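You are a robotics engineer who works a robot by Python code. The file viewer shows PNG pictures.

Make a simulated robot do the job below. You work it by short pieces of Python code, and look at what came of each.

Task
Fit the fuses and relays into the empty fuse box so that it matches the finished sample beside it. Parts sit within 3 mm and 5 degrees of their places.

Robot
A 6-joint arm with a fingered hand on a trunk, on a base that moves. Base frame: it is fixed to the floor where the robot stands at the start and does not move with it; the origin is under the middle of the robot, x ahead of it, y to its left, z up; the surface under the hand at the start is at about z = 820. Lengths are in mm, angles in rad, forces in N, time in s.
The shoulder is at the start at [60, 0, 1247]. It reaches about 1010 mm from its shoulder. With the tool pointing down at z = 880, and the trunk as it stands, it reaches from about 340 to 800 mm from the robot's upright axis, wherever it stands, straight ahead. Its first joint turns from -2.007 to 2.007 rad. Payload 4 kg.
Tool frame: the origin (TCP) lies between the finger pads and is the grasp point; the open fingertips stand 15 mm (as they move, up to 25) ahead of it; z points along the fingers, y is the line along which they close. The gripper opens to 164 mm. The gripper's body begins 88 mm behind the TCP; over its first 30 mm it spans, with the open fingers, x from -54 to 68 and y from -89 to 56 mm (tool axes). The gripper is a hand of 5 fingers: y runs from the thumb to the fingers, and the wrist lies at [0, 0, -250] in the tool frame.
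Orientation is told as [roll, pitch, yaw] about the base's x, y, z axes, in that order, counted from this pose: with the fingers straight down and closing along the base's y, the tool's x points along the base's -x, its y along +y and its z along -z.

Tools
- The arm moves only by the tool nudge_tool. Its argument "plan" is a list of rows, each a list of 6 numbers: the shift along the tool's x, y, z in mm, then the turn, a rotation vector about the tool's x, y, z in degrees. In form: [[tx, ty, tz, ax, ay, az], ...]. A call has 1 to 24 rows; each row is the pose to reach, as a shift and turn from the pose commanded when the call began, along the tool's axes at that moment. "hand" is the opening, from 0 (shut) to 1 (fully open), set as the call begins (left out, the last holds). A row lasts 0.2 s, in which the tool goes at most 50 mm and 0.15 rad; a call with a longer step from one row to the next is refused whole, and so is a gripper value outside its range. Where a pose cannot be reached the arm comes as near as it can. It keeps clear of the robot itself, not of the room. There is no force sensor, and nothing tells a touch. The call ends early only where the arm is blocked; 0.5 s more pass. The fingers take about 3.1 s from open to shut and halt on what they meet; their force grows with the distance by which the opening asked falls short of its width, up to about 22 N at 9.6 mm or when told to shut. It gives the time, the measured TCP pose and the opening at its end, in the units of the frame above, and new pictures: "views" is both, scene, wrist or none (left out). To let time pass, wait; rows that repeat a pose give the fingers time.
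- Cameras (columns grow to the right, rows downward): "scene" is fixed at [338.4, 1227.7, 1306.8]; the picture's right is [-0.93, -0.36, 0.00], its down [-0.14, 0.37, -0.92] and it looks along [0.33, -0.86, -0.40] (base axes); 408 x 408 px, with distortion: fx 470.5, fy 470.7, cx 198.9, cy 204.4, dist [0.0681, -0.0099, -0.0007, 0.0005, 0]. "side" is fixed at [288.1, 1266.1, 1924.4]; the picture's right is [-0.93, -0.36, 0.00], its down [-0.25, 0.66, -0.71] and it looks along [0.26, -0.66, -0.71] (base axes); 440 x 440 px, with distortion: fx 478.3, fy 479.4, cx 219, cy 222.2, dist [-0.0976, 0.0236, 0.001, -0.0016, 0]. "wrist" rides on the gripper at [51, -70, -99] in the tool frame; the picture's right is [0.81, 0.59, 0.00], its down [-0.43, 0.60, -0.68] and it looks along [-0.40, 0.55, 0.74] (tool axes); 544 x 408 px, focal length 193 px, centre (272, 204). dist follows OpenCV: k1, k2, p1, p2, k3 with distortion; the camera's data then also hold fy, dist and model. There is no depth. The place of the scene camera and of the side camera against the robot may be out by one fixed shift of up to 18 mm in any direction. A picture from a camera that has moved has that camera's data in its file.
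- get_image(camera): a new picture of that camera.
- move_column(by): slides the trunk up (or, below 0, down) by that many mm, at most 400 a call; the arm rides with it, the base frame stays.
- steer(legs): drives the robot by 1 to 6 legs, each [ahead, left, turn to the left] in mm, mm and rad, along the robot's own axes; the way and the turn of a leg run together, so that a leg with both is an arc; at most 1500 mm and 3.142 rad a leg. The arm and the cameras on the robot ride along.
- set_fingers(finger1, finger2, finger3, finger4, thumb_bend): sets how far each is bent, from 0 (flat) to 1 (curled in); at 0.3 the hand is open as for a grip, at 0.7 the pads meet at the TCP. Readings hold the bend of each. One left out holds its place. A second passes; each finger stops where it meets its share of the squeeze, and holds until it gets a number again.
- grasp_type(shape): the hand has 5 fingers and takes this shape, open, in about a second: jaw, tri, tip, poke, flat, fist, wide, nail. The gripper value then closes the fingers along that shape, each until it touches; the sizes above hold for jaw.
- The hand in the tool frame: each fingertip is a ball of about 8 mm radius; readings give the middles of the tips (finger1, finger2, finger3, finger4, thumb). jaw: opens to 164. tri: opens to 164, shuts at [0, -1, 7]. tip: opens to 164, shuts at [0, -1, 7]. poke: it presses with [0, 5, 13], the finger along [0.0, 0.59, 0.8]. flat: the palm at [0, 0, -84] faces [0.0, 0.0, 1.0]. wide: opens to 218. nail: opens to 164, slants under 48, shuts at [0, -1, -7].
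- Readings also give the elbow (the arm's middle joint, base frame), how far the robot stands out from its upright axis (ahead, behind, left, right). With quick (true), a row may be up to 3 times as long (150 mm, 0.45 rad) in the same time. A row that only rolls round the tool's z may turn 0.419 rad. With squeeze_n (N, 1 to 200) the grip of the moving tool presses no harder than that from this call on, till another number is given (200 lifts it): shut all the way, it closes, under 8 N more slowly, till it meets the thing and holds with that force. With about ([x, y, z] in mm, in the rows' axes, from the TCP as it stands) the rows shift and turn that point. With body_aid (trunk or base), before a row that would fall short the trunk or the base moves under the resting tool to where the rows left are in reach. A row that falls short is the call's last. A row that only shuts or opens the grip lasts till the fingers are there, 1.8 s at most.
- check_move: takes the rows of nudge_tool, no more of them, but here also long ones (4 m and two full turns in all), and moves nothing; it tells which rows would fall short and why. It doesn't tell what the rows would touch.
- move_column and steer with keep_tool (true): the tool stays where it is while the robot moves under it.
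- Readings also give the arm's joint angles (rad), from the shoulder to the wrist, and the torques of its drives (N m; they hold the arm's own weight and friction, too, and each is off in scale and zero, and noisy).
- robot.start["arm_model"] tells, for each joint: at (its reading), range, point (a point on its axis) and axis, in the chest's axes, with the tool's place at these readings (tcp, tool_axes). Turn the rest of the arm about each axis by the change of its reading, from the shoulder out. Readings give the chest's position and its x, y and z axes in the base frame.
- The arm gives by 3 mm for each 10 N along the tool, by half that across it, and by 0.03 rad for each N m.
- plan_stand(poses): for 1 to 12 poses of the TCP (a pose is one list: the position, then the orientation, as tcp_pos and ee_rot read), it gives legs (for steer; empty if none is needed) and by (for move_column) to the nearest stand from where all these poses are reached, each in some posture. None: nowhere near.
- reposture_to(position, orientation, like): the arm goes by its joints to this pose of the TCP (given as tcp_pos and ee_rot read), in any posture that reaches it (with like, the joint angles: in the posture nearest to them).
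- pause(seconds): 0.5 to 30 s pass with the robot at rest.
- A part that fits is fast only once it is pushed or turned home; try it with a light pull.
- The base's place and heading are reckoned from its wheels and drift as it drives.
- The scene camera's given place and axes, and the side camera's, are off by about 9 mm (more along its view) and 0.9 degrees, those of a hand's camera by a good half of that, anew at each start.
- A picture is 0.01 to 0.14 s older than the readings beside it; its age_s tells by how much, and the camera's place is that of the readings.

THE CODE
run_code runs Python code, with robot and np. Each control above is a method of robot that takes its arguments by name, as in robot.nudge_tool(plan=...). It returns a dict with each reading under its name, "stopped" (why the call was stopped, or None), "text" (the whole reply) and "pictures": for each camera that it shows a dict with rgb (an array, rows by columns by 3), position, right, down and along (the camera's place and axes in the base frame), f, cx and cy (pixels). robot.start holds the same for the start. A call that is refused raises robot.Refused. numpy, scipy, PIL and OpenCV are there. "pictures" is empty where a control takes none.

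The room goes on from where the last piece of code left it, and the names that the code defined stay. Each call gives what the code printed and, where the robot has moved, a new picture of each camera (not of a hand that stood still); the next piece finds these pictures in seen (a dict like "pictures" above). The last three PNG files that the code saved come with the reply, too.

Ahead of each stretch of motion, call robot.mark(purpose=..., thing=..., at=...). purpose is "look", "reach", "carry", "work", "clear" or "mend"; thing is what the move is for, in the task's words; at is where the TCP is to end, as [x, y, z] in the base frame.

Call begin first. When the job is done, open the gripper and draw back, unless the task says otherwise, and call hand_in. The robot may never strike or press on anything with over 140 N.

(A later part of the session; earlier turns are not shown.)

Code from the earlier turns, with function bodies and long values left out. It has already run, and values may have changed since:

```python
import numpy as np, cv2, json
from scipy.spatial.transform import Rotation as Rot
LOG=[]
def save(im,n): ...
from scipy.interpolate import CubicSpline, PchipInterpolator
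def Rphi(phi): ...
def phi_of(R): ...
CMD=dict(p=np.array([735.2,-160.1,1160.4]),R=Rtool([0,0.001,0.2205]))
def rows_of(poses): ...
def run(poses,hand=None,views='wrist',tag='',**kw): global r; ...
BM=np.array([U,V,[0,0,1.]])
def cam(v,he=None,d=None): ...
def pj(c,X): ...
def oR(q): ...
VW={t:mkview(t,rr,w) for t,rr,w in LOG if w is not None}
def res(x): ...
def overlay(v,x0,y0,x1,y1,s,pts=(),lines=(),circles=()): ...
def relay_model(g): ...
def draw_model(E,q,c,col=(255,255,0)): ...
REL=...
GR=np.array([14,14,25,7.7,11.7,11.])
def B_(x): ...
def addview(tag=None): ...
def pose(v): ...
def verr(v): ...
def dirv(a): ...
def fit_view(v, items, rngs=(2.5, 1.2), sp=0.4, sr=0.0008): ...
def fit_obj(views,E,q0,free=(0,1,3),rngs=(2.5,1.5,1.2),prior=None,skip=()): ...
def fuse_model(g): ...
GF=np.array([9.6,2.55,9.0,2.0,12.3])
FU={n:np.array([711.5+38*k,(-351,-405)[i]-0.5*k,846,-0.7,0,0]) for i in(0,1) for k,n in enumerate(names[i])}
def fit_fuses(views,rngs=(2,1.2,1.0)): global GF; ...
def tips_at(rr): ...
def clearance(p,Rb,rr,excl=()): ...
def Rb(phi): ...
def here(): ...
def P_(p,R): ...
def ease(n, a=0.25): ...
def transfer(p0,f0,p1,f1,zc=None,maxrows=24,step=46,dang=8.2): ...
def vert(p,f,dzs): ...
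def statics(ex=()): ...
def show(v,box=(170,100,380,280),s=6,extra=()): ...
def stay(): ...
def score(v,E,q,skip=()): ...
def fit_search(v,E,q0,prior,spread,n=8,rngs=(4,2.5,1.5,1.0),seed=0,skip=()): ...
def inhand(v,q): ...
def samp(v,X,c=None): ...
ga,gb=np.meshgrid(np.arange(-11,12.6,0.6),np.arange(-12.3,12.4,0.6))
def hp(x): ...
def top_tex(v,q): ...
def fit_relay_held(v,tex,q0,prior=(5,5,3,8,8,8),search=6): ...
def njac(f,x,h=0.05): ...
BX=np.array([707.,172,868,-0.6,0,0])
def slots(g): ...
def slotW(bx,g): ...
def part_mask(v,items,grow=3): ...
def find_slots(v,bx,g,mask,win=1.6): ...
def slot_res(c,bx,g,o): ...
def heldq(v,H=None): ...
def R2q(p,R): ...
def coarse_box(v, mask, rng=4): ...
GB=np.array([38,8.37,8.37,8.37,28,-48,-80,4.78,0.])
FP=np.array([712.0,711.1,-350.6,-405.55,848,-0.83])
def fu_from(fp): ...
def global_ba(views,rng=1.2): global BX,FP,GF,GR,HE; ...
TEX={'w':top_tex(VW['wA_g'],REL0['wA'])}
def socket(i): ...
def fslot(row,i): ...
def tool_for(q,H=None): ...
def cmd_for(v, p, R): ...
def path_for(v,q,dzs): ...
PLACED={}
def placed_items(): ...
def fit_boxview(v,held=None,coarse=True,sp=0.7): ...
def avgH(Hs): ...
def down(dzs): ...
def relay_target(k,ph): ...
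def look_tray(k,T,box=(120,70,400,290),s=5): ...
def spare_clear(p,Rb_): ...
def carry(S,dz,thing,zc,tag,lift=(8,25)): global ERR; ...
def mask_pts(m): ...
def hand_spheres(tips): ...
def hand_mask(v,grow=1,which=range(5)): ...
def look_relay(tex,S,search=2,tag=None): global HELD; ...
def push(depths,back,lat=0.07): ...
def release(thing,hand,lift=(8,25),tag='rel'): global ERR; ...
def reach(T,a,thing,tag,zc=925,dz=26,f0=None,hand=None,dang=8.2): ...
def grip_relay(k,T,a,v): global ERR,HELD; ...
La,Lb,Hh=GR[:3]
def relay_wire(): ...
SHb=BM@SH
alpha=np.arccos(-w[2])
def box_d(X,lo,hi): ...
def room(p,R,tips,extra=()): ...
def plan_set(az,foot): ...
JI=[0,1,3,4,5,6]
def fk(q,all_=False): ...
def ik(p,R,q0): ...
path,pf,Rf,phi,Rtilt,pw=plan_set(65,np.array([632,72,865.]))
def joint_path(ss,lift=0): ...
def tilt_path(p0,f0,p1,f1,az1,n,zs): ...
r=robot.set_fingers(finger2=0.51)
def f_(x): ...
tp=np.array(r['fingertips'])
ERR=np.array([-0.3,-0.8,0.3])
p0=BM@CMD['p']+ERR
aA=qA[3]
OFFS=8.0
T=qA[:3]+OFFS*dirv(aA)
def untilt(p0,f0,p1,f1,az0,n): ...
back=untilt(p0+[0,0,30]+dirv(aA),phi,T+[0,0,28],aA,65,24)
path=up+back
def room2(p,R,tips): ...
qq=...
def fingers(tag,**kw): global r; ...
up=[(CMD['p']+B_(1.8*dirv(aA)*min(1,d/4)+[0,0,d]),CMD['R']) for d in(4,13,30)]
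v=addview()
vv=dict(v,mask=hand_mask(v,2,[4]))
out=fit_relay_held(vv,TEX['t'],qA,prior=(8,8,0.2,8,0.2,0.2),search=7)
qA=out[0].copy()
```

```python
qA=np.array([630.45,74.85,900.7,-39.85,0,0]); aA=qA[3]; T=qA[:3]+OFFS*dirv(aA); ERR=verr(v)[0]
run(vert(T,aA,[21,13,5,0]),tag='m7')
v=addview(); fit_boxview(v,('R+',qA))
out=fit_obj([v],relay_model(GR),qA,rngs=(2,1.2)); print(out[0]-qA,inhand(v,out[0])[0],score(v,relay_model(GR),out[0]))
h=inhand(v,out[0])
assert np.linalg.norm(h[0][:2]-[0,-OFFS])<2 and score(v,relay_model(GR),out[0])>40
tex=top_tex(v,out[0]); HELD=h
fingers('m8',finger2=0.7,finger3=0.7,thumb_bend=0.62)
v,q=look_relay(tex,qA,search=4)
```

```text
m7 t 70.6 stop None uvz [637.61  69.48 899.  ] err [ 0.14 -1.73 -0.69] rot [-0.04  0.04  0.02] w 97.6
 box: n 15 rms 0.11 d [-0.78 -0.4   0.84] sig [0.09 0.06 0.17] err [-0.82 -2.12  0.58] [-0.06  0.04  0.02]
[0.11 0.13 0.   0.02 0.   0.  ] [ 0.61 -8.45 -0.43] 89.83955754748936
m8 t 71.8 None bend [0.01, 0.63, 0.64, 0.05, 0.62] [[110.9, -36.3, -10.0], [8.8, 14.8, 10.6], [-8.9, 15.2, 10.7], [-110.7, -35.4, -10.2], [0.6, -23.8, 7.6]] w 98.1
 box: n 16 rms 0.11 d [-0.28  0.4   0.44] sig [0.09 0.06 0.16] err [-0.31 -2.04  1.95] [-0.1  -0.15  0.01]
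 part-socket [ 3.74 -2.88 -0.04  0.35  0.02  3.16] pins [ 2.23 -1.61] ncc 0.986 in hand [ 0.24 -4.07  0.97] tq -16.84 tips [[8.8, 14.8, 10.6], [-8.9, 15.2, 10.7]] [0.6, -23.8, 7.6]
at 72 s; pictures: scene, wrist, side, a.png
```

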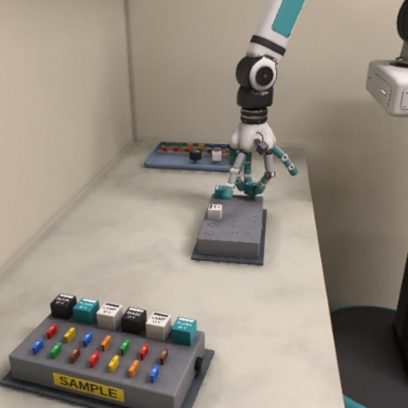

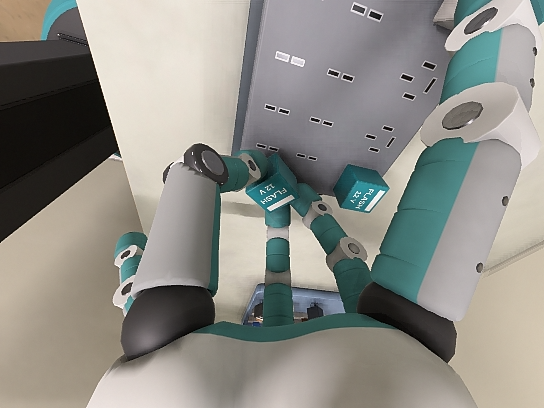

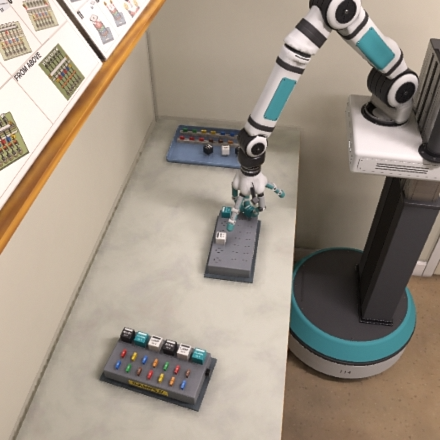

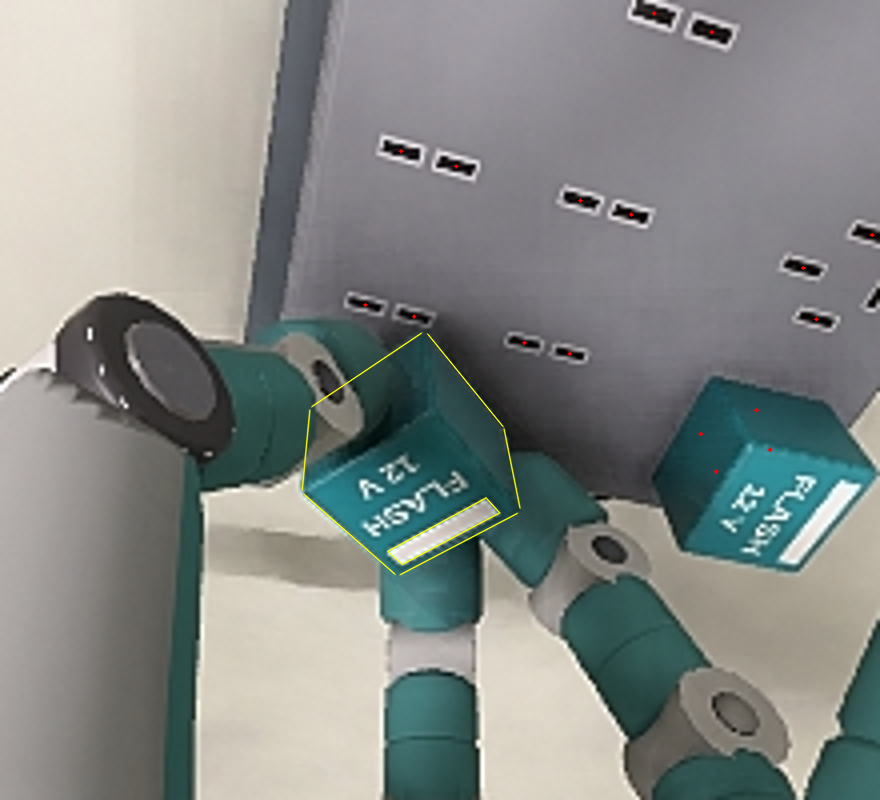

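```python
def held_pts(kind,H):
    if kind=='R': Q=[[i*La,j*Lb,-k*Hh] for i in(-1,0,1) for j in(-1,0,1) for k in(0.5,1)]+[[a,b,-Hh-11] for a,b in[(3,8.4),(-3,8.4),(3,-8.4),(-3,-8.4),(8.4,3),(8.4,-3),(-11.5,0),(-5,0)]]
    else: Q=[[i*9,j*2,-GF[4]] for i in(-1,0,1) for j in(-1,1)]+[[i*7.4,0,-GF[4]-6.5] for i in(-1,0,1)]
    return np.array(Q)@H[1].T+H[0]
def obstacles(excl=()):
    O={}
    for k,q in REL.items(): O[k]=(q,np.array([La,Lb,18]))
    for k,q in FU.items(): O[k]=(q,np.array([GF[0],GF[1],GF[4]/2]))
    for k,(kk,q) in PLACED.items(): O[k]=(q,np.array([La,Lb,Hh/2]) if kk=='R' else np.array([GF[0],GF[1],GF[4]/2]))
    O['box']=(np.array([667.5,172,865,-0.27,0,0]),np.array([62,118,22]))
    for i in(0,1): O['rail%d'%i]=(np.array([826,FP[2+i]-0.6,FP[4]-GF[4],FP[5],0,0]),np.array([134,7.5,6]))
    return {k:o for k,o in O.items() if k not in excl}
def path_room(path,tips,extra=None,start=None,excl=(),sub=4):
    S=hand_spheres(np.array(tips)); X0=np.array([s[0] for s in S]); rad=np.array([s[1] for s in S])
    if extra is not None: X0=np.vstack([X0,extra]); rad=np.r_[rad,np.zeros(len(extra))]
    O=obstacles(excl); out={}; seq=[start or (CMD['p'],CMD['R'])]+list(path)
    for i,((pa,Ra),(pb,Rb_)) in enumerate(zip(seq,seq[1:])):
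        rv=Rot.from_matrix(Ra.T@Rb_).as_rotvec()
        for t in np.arange(1,sub+1)/sub:
            X=X0@(BM@Ra@Rot.from_rotvec(rv*t).as_matrix()).T+BM@(pa+(pb-pa)*t)+ERR
            for k,(q,h) in O.items():
                D=np.abs((X-q[:3])@oR(q)+[0,0,h[2]])-h; d=np.linalg.norm(np.maximum(D,0),axis=1)+np.minimum(D.max(1),0)-rad
                if d.min()<min(8,out.get(k,[99])[0]): out[k]=(round(float(d.min()),1),'row',round(i+float(t),1),'finger',int(d.argmin()//27)+1)
    return out
Hs=(np.array([0,-2.6,-1.7]),np.array([[0,-1,0],[-1,0,0],[0,0,-1.]]).T); ERR=np.array([-0.8,-1.2,1.0])
pA=np.array([914.4,-318.8,858.9]); old=transfer(pA+[0,0,25],142.3,tool_for(socket(2)+[0,0,24,0,0,0],Hs)[0],180,zc=935,maxrows=22)
print('earlier carry:',path_room(old,LOG[[l[0] for l in LOG].index('tB_t')][1]['fingertips'],held_pts('R',Hs),start=P_(pA+[0,0,25],142.3)))
```

```text
earlier carry: {'R3': (-5.0, 'row', 14.5, 'finger', 6)}
at 72 s; pictures: none, as the robot has not moved
```

```python
def arc(p0,f0,p1,f1,zc,up,dn,maxrows=24,dang=8.2):
    # rise by 'up', travel at zc or above, come down along 'dn' onto p1
    a=np.array(p0,float)+[0,0,up[-1]]; b=np.array(p1,float)+[0,0,dn[0]]
    return vert(p0,f0,up)+transfer(a,f0,b,f1,zc=zc,maxrows=maxrows-len(up)-len(dn)+1,dang=dang)+vert(p1,f1,dn[1:])
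def carry(kind,S,dz,thing,tag,lift=(8,25),purpose="carry",need=5):
    global ERR
    ERR=np.array([-0.7,-1.4,0.8]); p,f=here()
    pt,Rt_=tool_for(S+[0,0,dz,0,0,0]); Rt_=BM.T@Rt_; f1=phi_of(Rt_); f1=f1+360*round((f-f1)/360)
    tilt=Rot.from_matrix(Rt_@Rphi(f1).T).as_rotvec(); hp_=held_pts(kind,HELD)
    for top,zc,l2 in[(6,0,0),(12,0,0),(12,10,0),(20,0,0),(20,10,10),(28,10,20),(36,10,30),(45,15,45)]:
        up=list(lift[:-1])+[lift[-1]+l2]
        path=arc(p,f,pt,f1,pt[2]+top+zc,up,[top,0] if top<14 else[top,top/2.5,0]); n=len(path)-len(up)-1
        path=[(a,Rot.from_rotvec(tilt*np.clip((k+1-len(up))/n,0,1)).as_matrix()@b) for k,(a,b) in enumerate(path)]
        rm=path_room(path[len(up):],r['fingertips'],hp_,start=path[len(up)-1])
        if all(o[0]>=need for o in rm.values()): break
    else: raise Exception(('no room',rm))
    print(' path',len(path),'rows, top',top,rm)
    robot.mark(purpose=purpose,thing=thing,at=[float(x) for x in B_(tool_for(S)[0])])
    run(path,tag=tag)
S=socket(2); carry('R',S,20,"teal relay",'tA_t2',lift=(8,22))
v,q=look_relay(tex,S,search=4); print(r['fingertips'])
print('R3',fit_obj([dict(v,mask=v['mask']|part_mask(v,[('R',q)]))],relay_model(GR),socket(3),free=(0,1,2,3),rngs=(1.5,1.2),prior=[5,5,3,10,1,1])[0]-socket(3))
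```

```text
path 10 rows, top 20 {}
tA_t2 t 74.3 stop None uvz [709.86 229.06 910.2 ] err [-1.11 -1.1   0.03] rot [-0.25  0.19 -0.03] w 98.2
 box: n 28 rms 0.15 d [ 0.12 -0.43 -0.04] sig [0.06 0.07 0.13] err [-0.99 -1.91  0.79] [-0.23  0.19  0.05]
 part-socket [ 0.7  -0.32 20.09 -0.26 -0.79  3.12] pins [-1.25 -0.8 ] ncc 0.909 in hand [ 0.44 -3.08  0.94] tq -22.25 tips [[9.5, 15.2, 11.9], [-8.9, 15.2, 10.7]] [0.3, -24.1, 6.4]
[[110.9, -36.3, -10.0], [9.5, 15.2, 11.9], [-8.9, 15.2, 10.7], [-110.7, -35.4, -10.2], [0.3, -24.1, 6.4]]
R3 [ 0.98 -0.97 -1.47 -0.84  0.    0.  ]
at 74 s; pictures: scene, wrist, side, a.png
```

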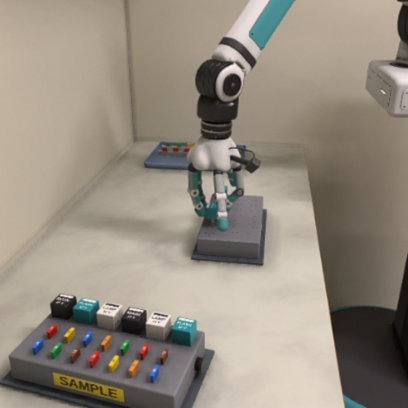

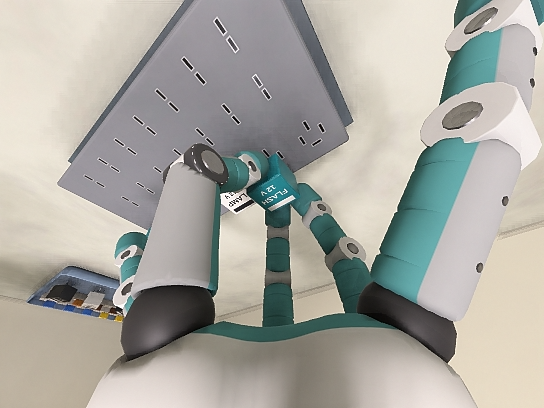

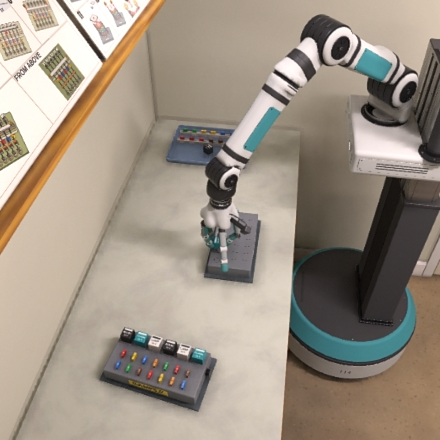

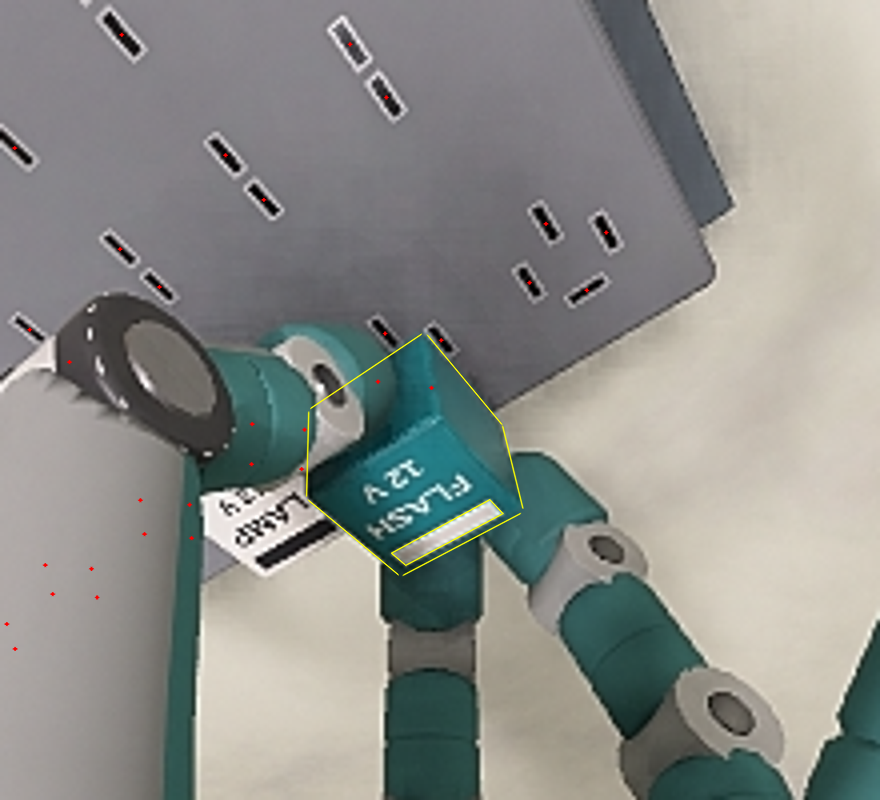

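```python
vv=dict(v,mask=hand_mask(v,2,[4]))
o2=fit_obj([vv],relay_model(GR),q,free=range(6),rngs=(1.5,1.2,1.0),prior=[5,5,5,10,10,10]); print(o2[0]-S,o2[1:],score(vv,relay_model(GR),o2[0]))
save(np.hstack([overlay(v,235,140,315,225,9,[],draw_model(relay_model(GR),x,cam(v))) for x in(q,o2[0])]),'a.png')
```

```text
[-0.22  0.43 21.08 -1.65 -1.61  2.46] (102, 0.18, array([0.41, 0.33, 0.44, 0.57, 0.62, 0.98])) 66.4956517492754
at 74 s; pictures: a.png
```

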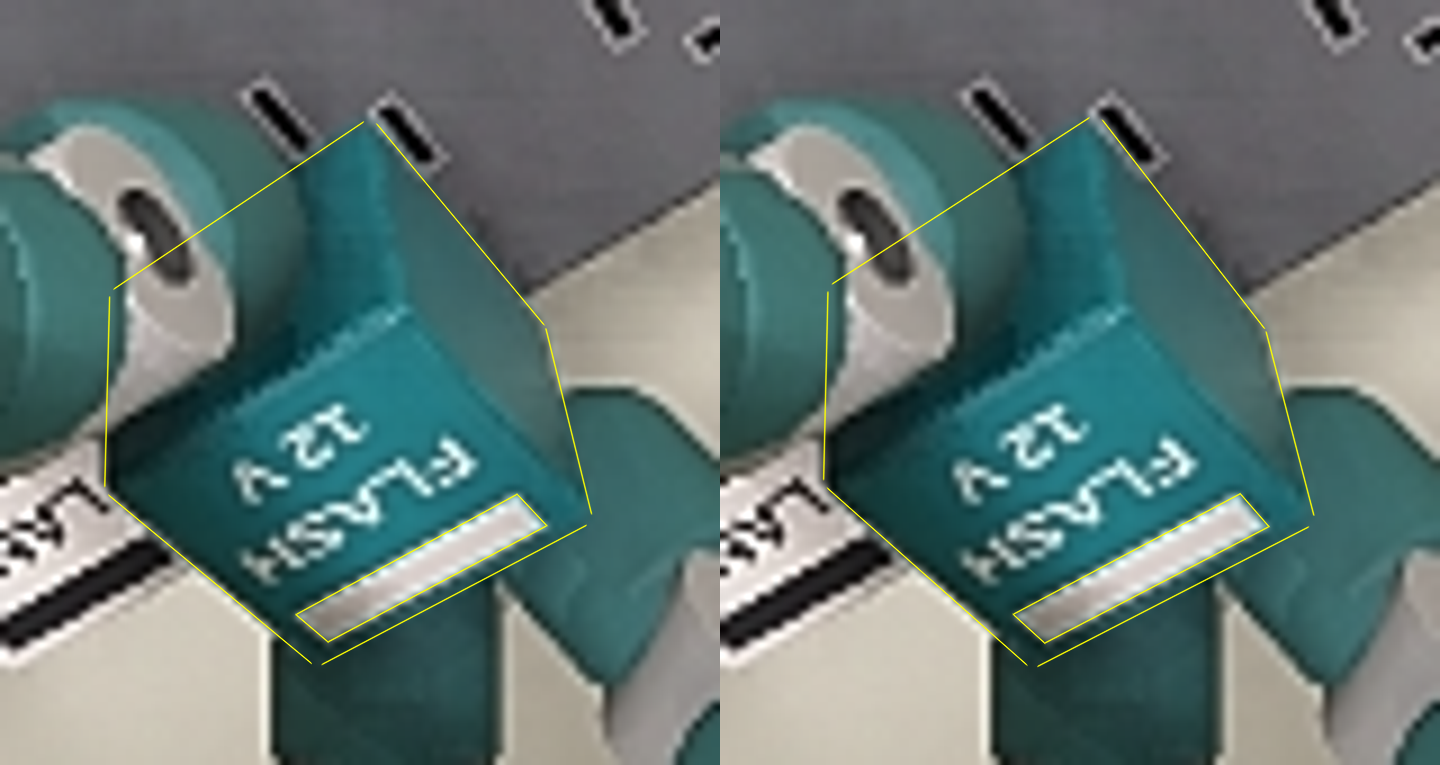

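```python
def hp(x):
    x=np.log(x.reshape(ga.shape)+20); y=cv2.GaussianBlur(x,(0,0),0.8)-cv2.GaussianBlur(x,(0,0),2.5)
    y=y/np.sqrt(cv2.GaussianBlur(y*y,(0,0),5)+0.05**2); return (y/(y.std()+1e-6)).ravel()
tex=top_tex(VW['m7'],qA+[0.11,0.13,0,0,0,0])
out=fit_relay_held(vv,tex,q,search=1); print(out[0]-S,out[1:]); HELD=inhand(v,out[0]); H=HELD
run(path_for(v,S,[17,14.5,14]),tag='tA_p')
v,q=look_relay(tex,S)
```

```text
[ 0.65 -0.31 20.14 -0.26 -0.8   3.21] (0.9726946949958801, 62.19254447842197, array([0.16, 0.11, 0.21, 0.23, 0.19, 0.26]))
tA_p t 75.1 stop None uvz [709.66 229.52 903.2 ] err [-0.61 -0.95 -1.  ] rot [-0.01  0.41 -0.24] w 98.2
 box: n 28 rms 0.13 d [ 0.05 -0.88  0.63] sig [0.05 0.06 0.12] err [-0.64 -1.5   0.43] [-0.05  0.34 -0.21]
 part-socket [ 0.66  0.26 13.3  -0.19  0.04 -0.02] pins [0.67 0.28] ncc 0.973 in hand [ 0.29 -2.86  1.26] tq -22.73 tips [[9.5, 15.2, 11.9], [-8.9, 15.2, 10.7]] [0.3, -24.1, 6.4]
at 75 s; pictures: scene, wrist, side, a.png
```

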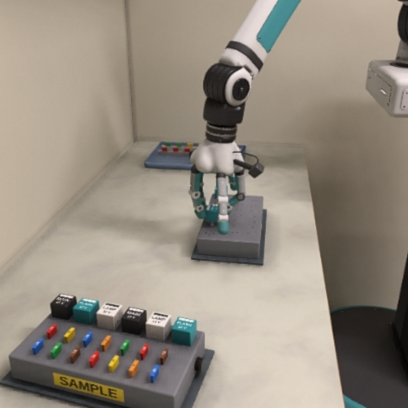

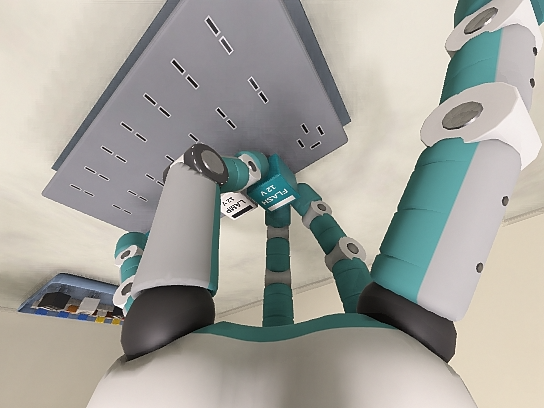

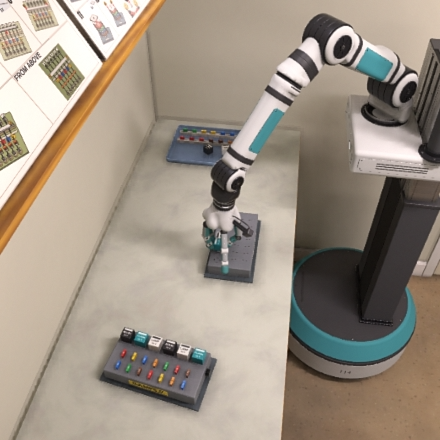

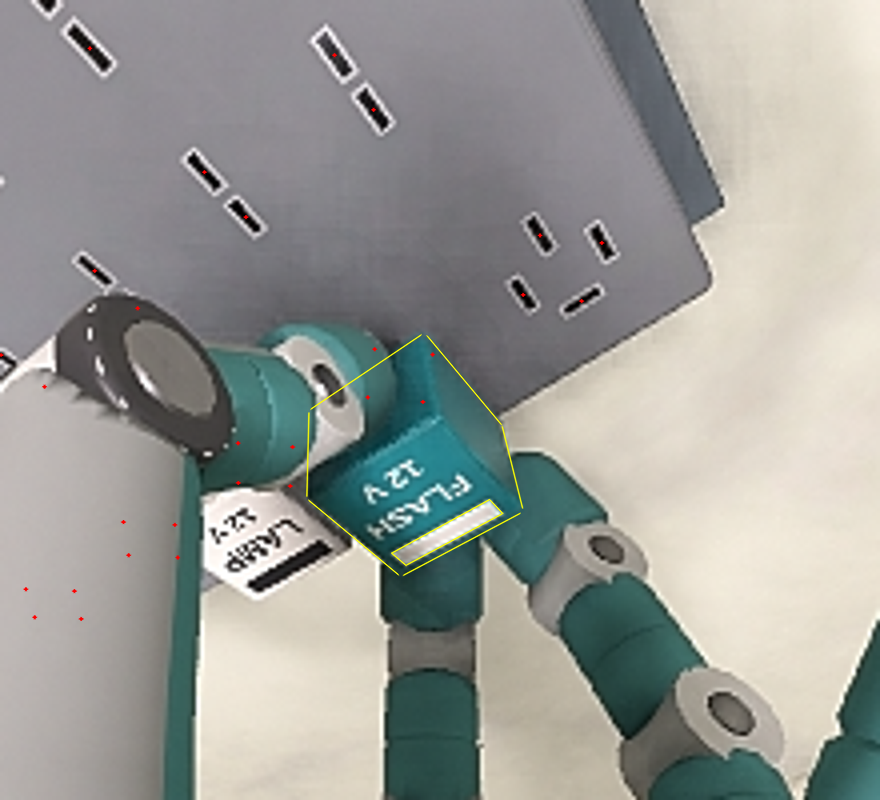

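```python
HELD=avgH([H,HELD])
robot.mark(purpose="work",thing="teal relay",at=[float(x) for x in B_(tool_for(S)[0])])
run(path_for(v,S,[12,10,7,4,3]),tag='tA_i1')
v,q=look_relay(tex,S,search=3)
```

```text
tA_i1 t 76.6 stop None uvz [711.47 230.75 896.7 ] err [1.71 0.62 2.98] rot [ 0.09 -0.15  0.04] w 98.1
 box: n 27 rms 0.12 d [-1.08 -1.13 -0.66] sig [0.05 0.06 0.11] err [ 0.57 -1.72  1.93] [ 0.11 -0.19  0.08]
 part-socket [-1.94 -0.36  5.79  0.32  0.7  -4.08] pins [0.6  0.08] ncc 0.978 in hand [ 0.27 -5.97 -0.62] tq -19.36 tips [[9.3, 11.6, 10.8], [-8.9, 13.1, 10.1]] [-0.5, -28.8, 7.6]
at 77 s; pictures: scene, wrist, side, a.png
```

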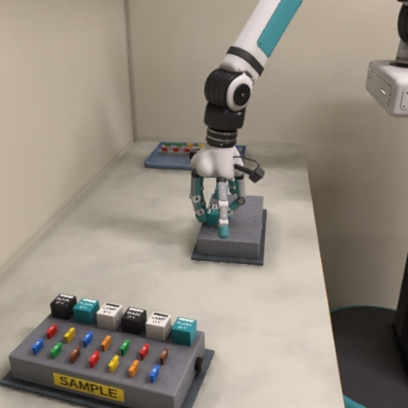

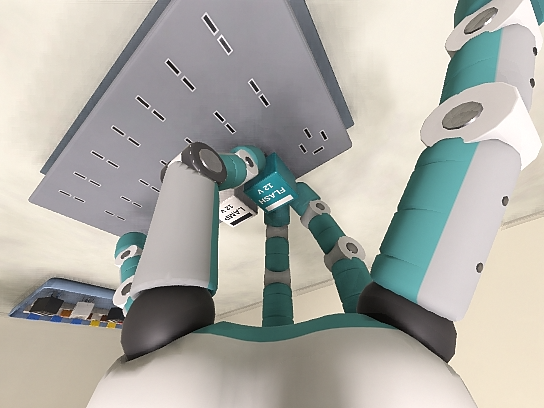

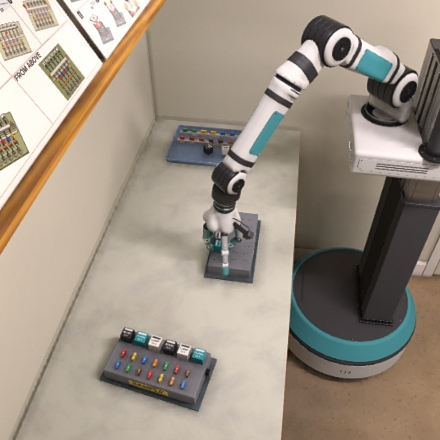

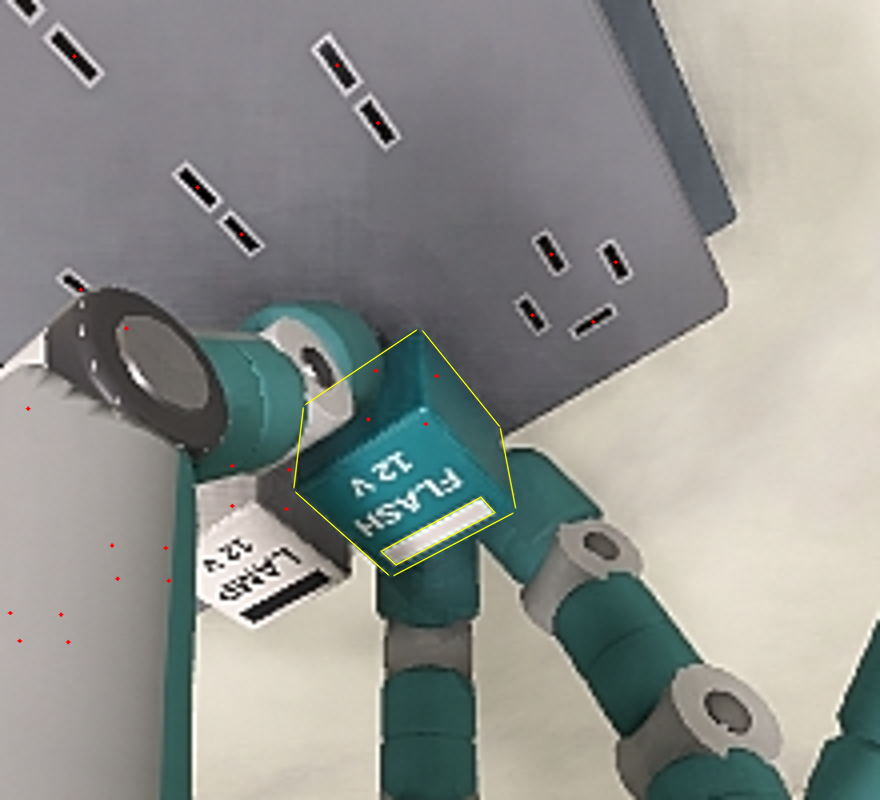

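```python
run([(CMD['p']+B_([du,0,-d]),CMD['R']) for du,d in((1.5,2),(2.5,5),(2.5,8),(2.5,10))],tag='tA_i2')
v,q=look_relay(tex,S,search=4)
```

```text
tA_i2 t 77.9 stop None uvz [711.   229.12 889.6 ] err [-1.26 -1.02  5.88] rot [0.03 0.03 0.05] w 98.1
 box: n 29 rms 0.18 d [-0.33 -0.72 -0.05] sig [0.04 0.06 0.11] err [-1.46 -1.46  5.93] [ 0.12 -0.03  0.05]
 part-socket [-3.68 -1.54  2.31  1.09  1.6   2.9 ] pins [-5.51 -0.56] ncc 0.441 in hand [-1.14 -7.87 -3.38] tq -17.4 tips [[8.0, 14.4, 11.4], [-8.5, 13.5, 9.6]] [0.0, -23.4, 5.9]
at 78 s; pictures: scene, wrist, side, a.png
```

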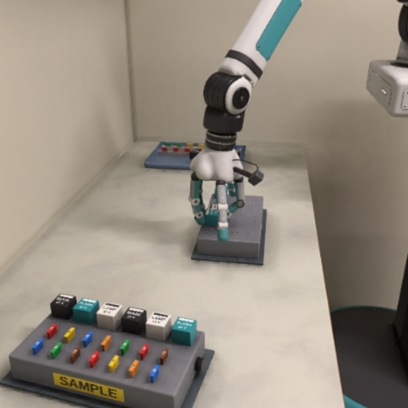

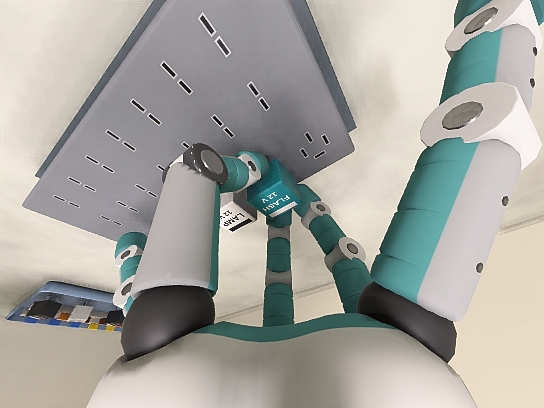

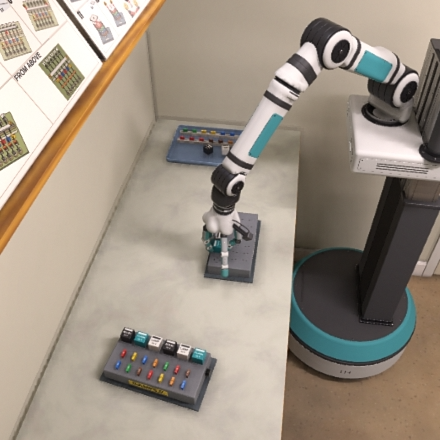

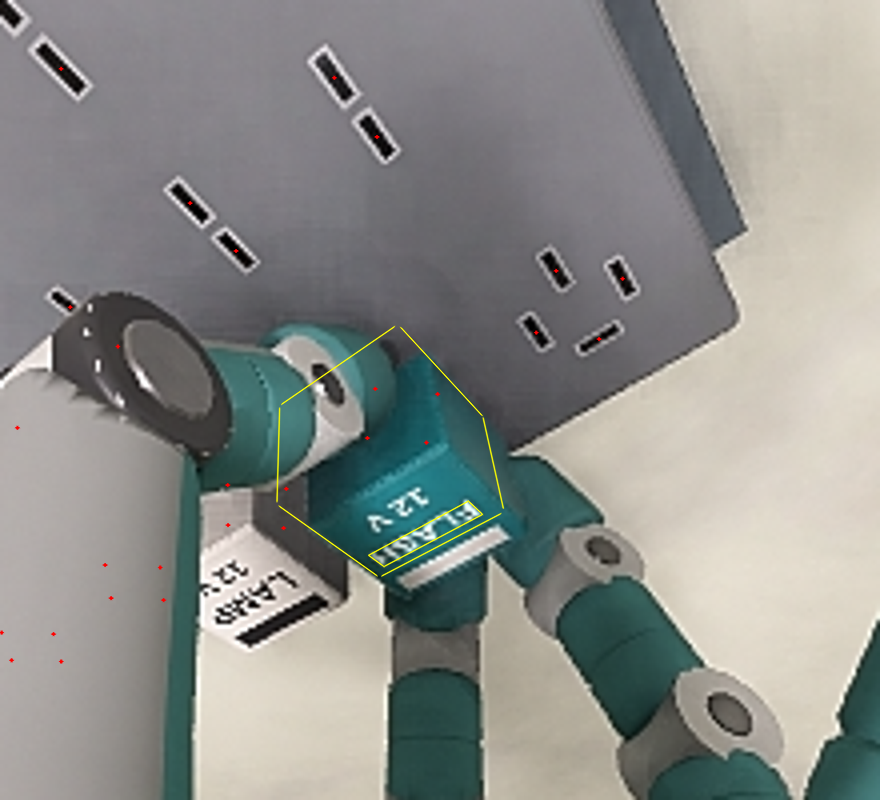

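```python
vv=dict(v,mask=hand_mask(v,2,[4]))
for q0 in(S+[0,0,4,0,0,0],S+[1,0,5,0,0,4]):
    out=fit_relay_held(vv,tex,q0,search=6); print(out[0]-S,out[1:],inhand(v,out[0])[0])
q=out[0]; HELD=inhand(v,q); print((q[:3]+oR(q)@[0,0,-GR[2]-11]-S[:3]))
save(overlay(v,215,140,325,235,10,[],draw_model(relay_model(GR),q,cam(v))+draw_model(relay_model(GR),socket(3),cam(v))),'a.png')
```

```text
[ 2.13  0.24  4.7   0.56 -0.2   2.18] (0.9761368632316589, 63.08572641589969, array([0.17, 0.11, 0.19, 0.24, 0.21, 0.24])) [ 0.68 -1.83 -5.05]
[ 2.12  0.25  4.7   0.56 -0.2   2.18] (0.9761667251586914, 63.09309207017405, array([0.17, 0.11, 0.19, 0.24, 0.21, 0.24])) [ 0.69 -1.84 -5.06]
[  0.76   0.11 -31.06]
at 78 s; pictures: a.png
```

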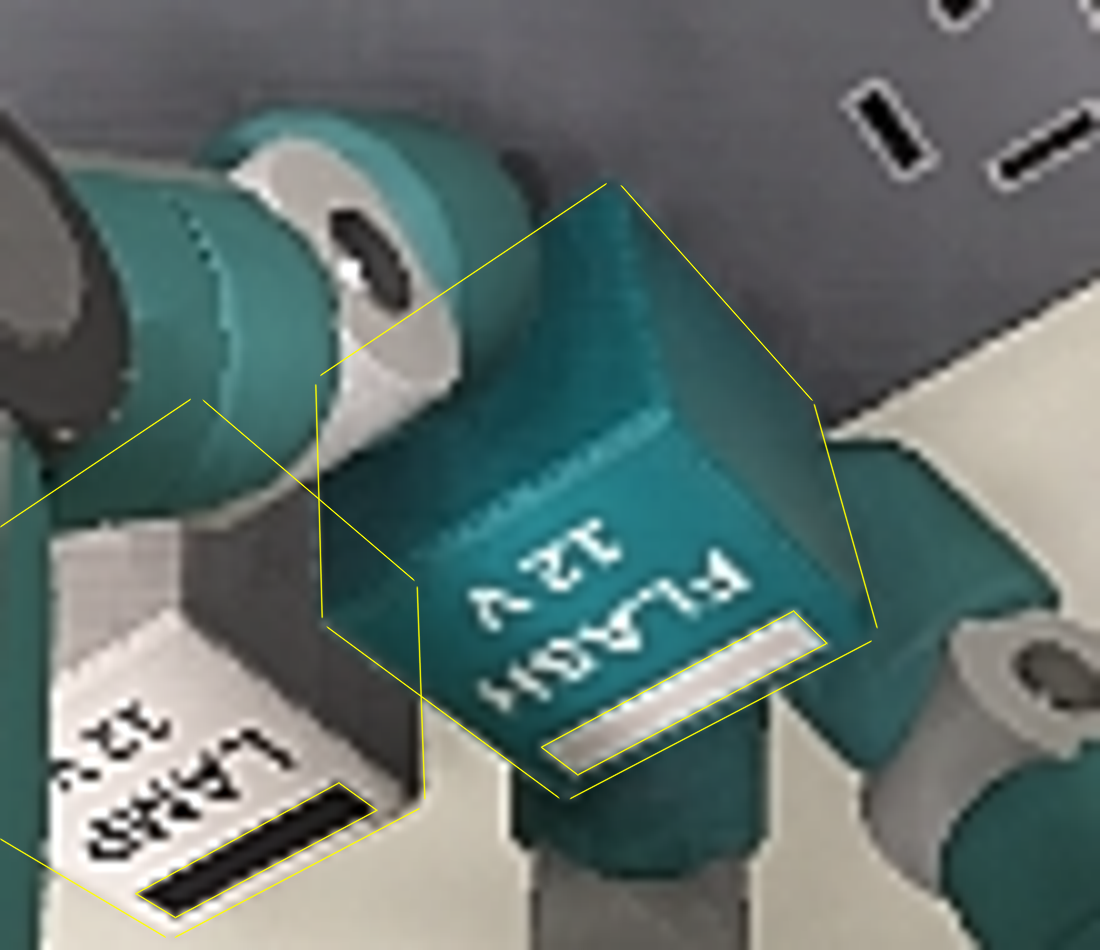

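```python
fingers('tA_s',finger2=0.75,finger3=0.75,thumb_bend=0.75)
v,q=look_relay(tex,S,search=4)
```

```text
tA_s t 78.8 None bend [0.01, 0.64, 0.65, 0.05, 0.65] [[110.9, -36.3, -10.0], [7.5, 13.7, 9.5], [-7.8, 14.0, 9.6], [-110.7, -35.4, -10.2], [0.6, -25.6, 10.9]] w 98.7
 box: n 29 rms 0.11 d [-1.26 -0.96 -0.59] sig [0.04 0.05 0.1 ] err [-1.17 -1.81  4.48] [0.09 0.28 0.06]
 part-socket [ 0.97  0.27  4.83  0.29 -0.28  0.57] pins [0.62 0.09] ncc 0.974 in hand [ 1.07 -3.13 -6.77] tq -18.27 tips [[7.5, 13.7, 9.5], [-7.8, 14.0, 9.6]] [0.6, -25.6, 10.9]
at 79 s; pictures: scene, wrist, side, a.png
```

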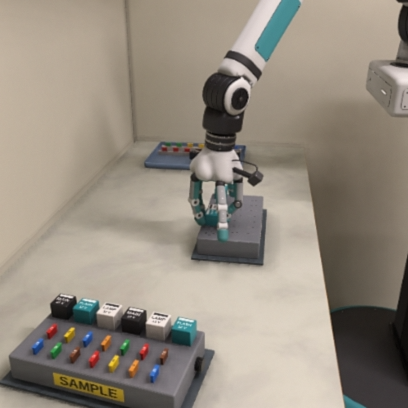

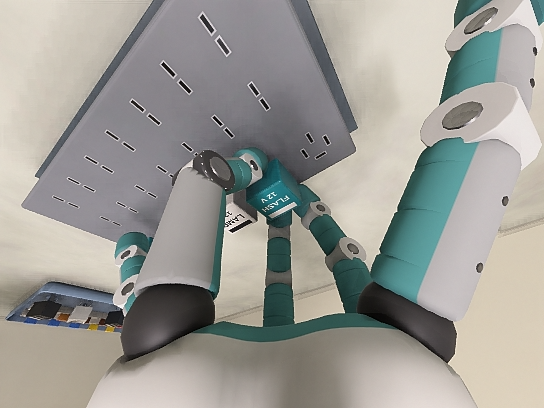

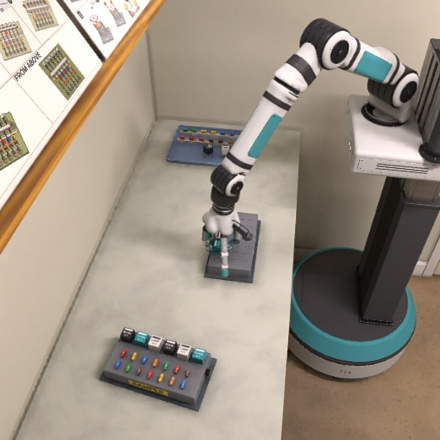

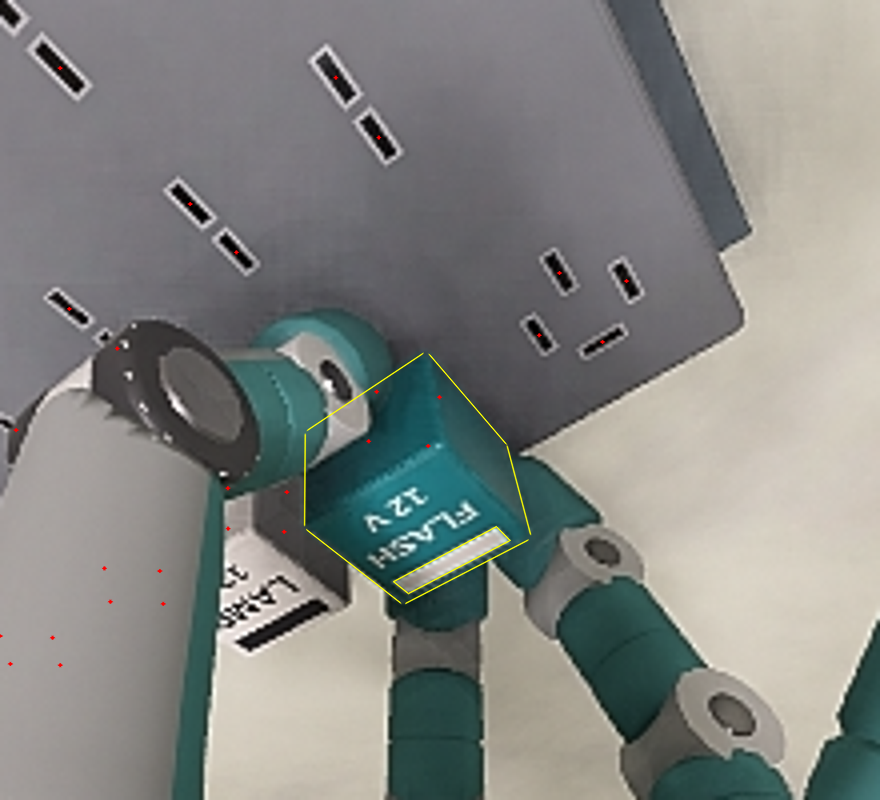

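```python
qS=q.copy(); ERR=np.array([-0.8,-1.6,0.3])
robot.mark(purpose="mend",thing="teal relay, to press it home from above",at=[float(x) for x in B_(S[:3]+[0,0,15])])
p0,R0c=CMD['p'].copy(),CMD['R']
top=P_(S[:3]+[1.5,0,4.8+15+6],Rphi(S[3]))
run([(p0+B_([-0.5,0,4.5]),R0c),(p0+B_([-0.5,0,5]),R0c),(p0+B_([-0.5,0,6]),R0c),(p0+B_([-1,0,15]),R0c),(p0+B_([-2,0,28]),R0c),top],hand=0.30,tag='tA_o'); print(r['shape'],r['fingertips'])
v=addview(); fit_boxview(v,('R',qS)); vv=dict(v,mask=hand_mask(v,2,[4]))
out=fit_relay_held(vv,tex,qS,search=2); print(out[0]-S,out[1:3])
```

```text
tA_o t 80.6 stop None uvz [707.08 230.81 915.9 ] err [-1.49  0.17  0.63] rot [-0.17  0.12  0.21] w 50.4
tri [[110.9, -36.3, -10.0], [19.0, 25.6, 6.0], [-18.7, 26.7, 7.3], [-111.6, -36.1, -11.2], [-0.1, -34.3, 7.1]]
 box: n 24 rms 0.19 d [ 0.07 -1.55  0.12] sig [0.07 0.08 0.15] err [-0.57 -1.39  1.12] [-0.14  0.07  0.24]
[ 0.84  0.33  4.63  0.25 -0.5   0.97] (0.9735113382339478, 80.64063106258135)
at 81 s; pictures: scene, wrist, side
```

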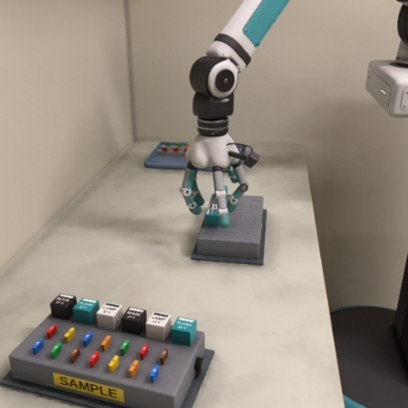

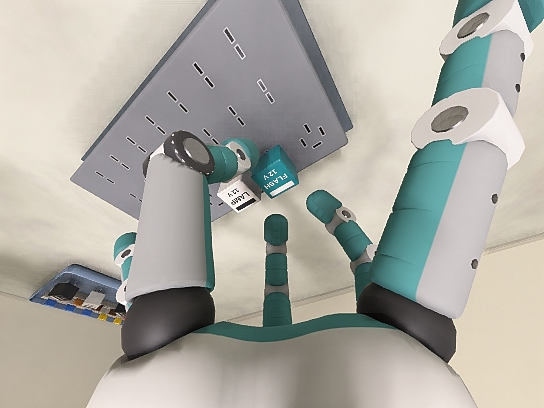

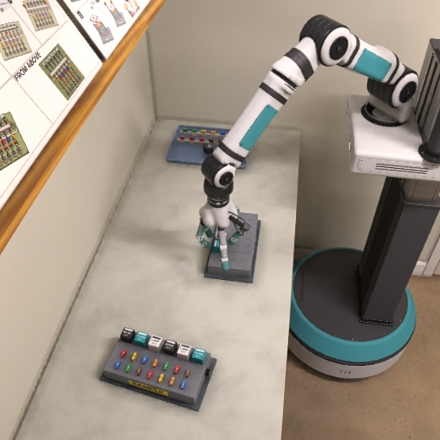

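```python
ERR=verr(v)[0]; T=S[:3]+[-0.5,0,15]
robot.mark(purpose="work",thing="teal relay",at=[float(x) for x in B_(T)])
run(stay()+vert(T,S[3],[6,2,-3,-7,-10]),hand=0.0,tag='tA_pr'); print(r['fingertips'],r['joint torques'])
v=addview(); fit_boxview(v,('R',S))
save(overlay(v,215,140,335,250,9,[],draw_model(relay_model(GR),S,cam(v))),'a.png')
```

```text
tA_pr t 83.7 stop None uvz [708.9  229.79 908.5 ] err [ 2.56 -0.64 14.86] rot [ 0.46 -0.8   0.2 ] w 0.2
[[99.5, -32.2, 1.1], [4.3, 2.0, 9.5], [-6.6, 2.6, 8.3], [-93.4, -30.0, 2.9], [-0.3, -5.3, 6.3]] [-1.49, -5.34, 0.3, 2.53, 0.42, 0.09, -0.01]
 box: n 33 rms 0.12 d [-0.99 -0.42  0.22] sig [0.06 0.07 0.13] err [ 2.43 -0.63 15.22] [ 0.42 -0.83  0.22]
at 84 s; pictures: scene, wrist, side, a.png
```

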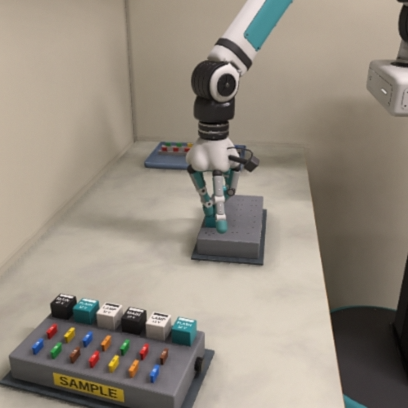

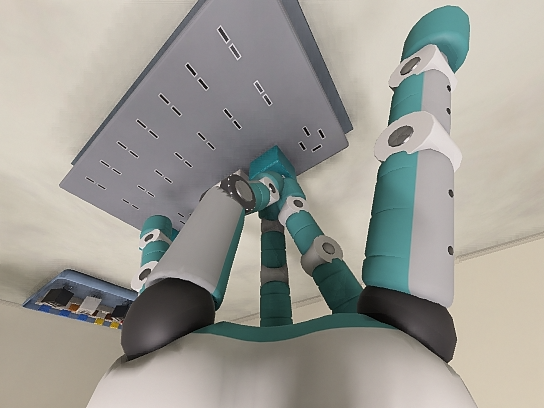

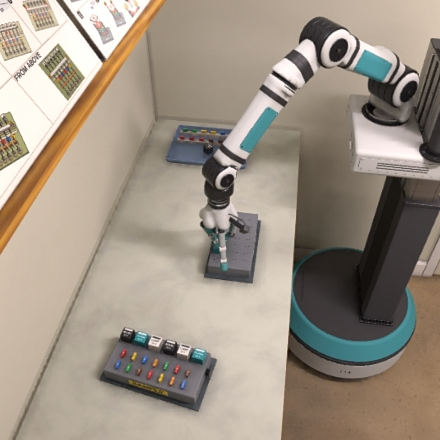

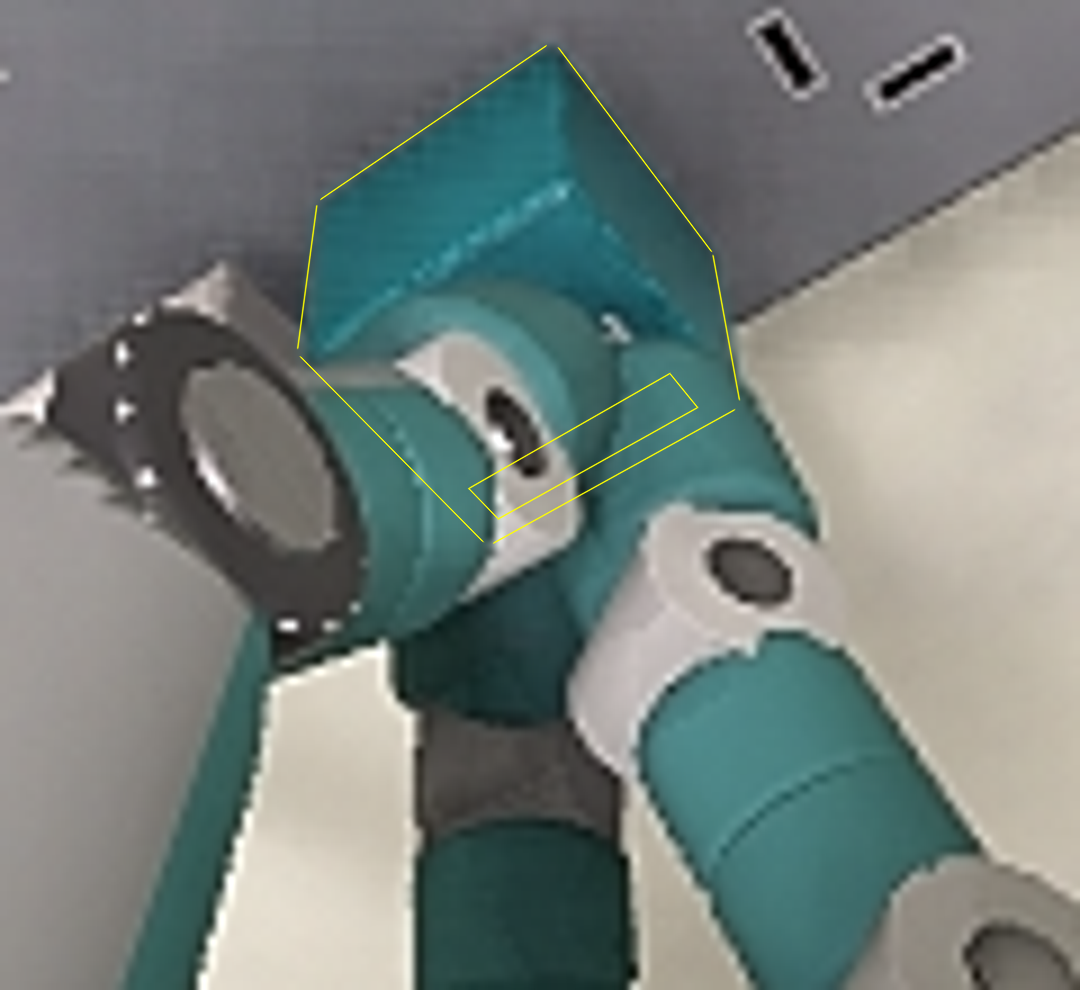

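```python
PLACED['R2']=('R',socket(2))
def reach(T,a,thing,tag,up=(),dz=26,hand=None,tips=None,need=4,excl=()):
    global ERR
    ERR=np.array([-0.7,-1.3,0.6]); p,f=here(); tips=tips_at(31) if tips is None else tips
    for zc,top in[(0,0),(905,0),(915,6),(925,10),(935,15)]:
        a0=p+[0,0,up[-1] if len(up) else 0]
        path=vert(p,f,up)+transfer(a0,f,T+[0,0,dz+top],a,zc=zc,maxrows=23-len(up))+(vert(T,a,[dz]) if top else[])
        rm=path_room(path[len(up):],tips,start=path[len(up)-1] if len(up) else None,excl=excl)
        if all(o[0]>=need for o in rm.values()): break
    else: raise Exception(('no room',rm))
    print(' path',len(path),zc,rm)
    robot.mark(purpose="reach",thing=thing,at=[float(x) for x in B_(T)])
    run(path,tag=tag,hand=hand)
T,a=relay_target('wB',0); print(T,a,clearance(T,Rb(a),31,excl=['wB']),spare_clear(T,Rb(a)))
robot.mark(purpose="clear",thing="teal relay",at=[float(x) for x in B_(S[:3]+[0,0,30])])
run(down([-12,-22,-30]),tag='tA_up')
v=addview(); fit_boxview(v,('R',S)); print(fit_obj([v],relay_model(GR),S,free=(0,1,2,3),rngs=(1.5,1.2),prior=[0.4,0.4,3,1,1,1])[0]-S)
save(overlay(v,215,110,335,230,7,[],draw_model(relay_model(GR),S,cam(v))),'b.png')
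reach(T,a,"white relay",'wB_h',hand=0.28)
v,q=look_tray('wB',T)
```

```text
[ 760.44 -294.6   858.68] -80.73977201507974 {} {}
tA_up t 84.8 stop None uvz [705.56 229.51 923.1 ] err [-0.78 -0.92 -0.54] rot [-0.17  0.06  0.15] w 0.2
 box: n 32 rms 0.17 d [-1.15 -0.82  0.65] sig [0.07 0.08 0.15] err [-1.01 -1.66  0.09] [-0.13  0.06  0.2 ]
[-0.03  0.2   0.09  0.61  0.    0.  ]
 path 14 0 {'R6': (5.1, 'row', 5.2, 'finger', 5)}
wB_h t 88.5 stop None uvz [ 760.25 -294.13  884.8 ] err [-0.89 -0.83  0.72] rot [0.14 0.2  0.18] w 44.9
 tray (426, np.float64(0.2286465466342625)) d [-0.33 -0.03  0.15] err [-0.6  -1.3   0.55] [0.1  0.12 0.09] tool-T [ 0.1   0.   25.95] | part moved [-0.01 -0.16  0.37] (101, 0.14) score 88
at 89 s; pictures: scene, wrist, side, b.png, a.png
```

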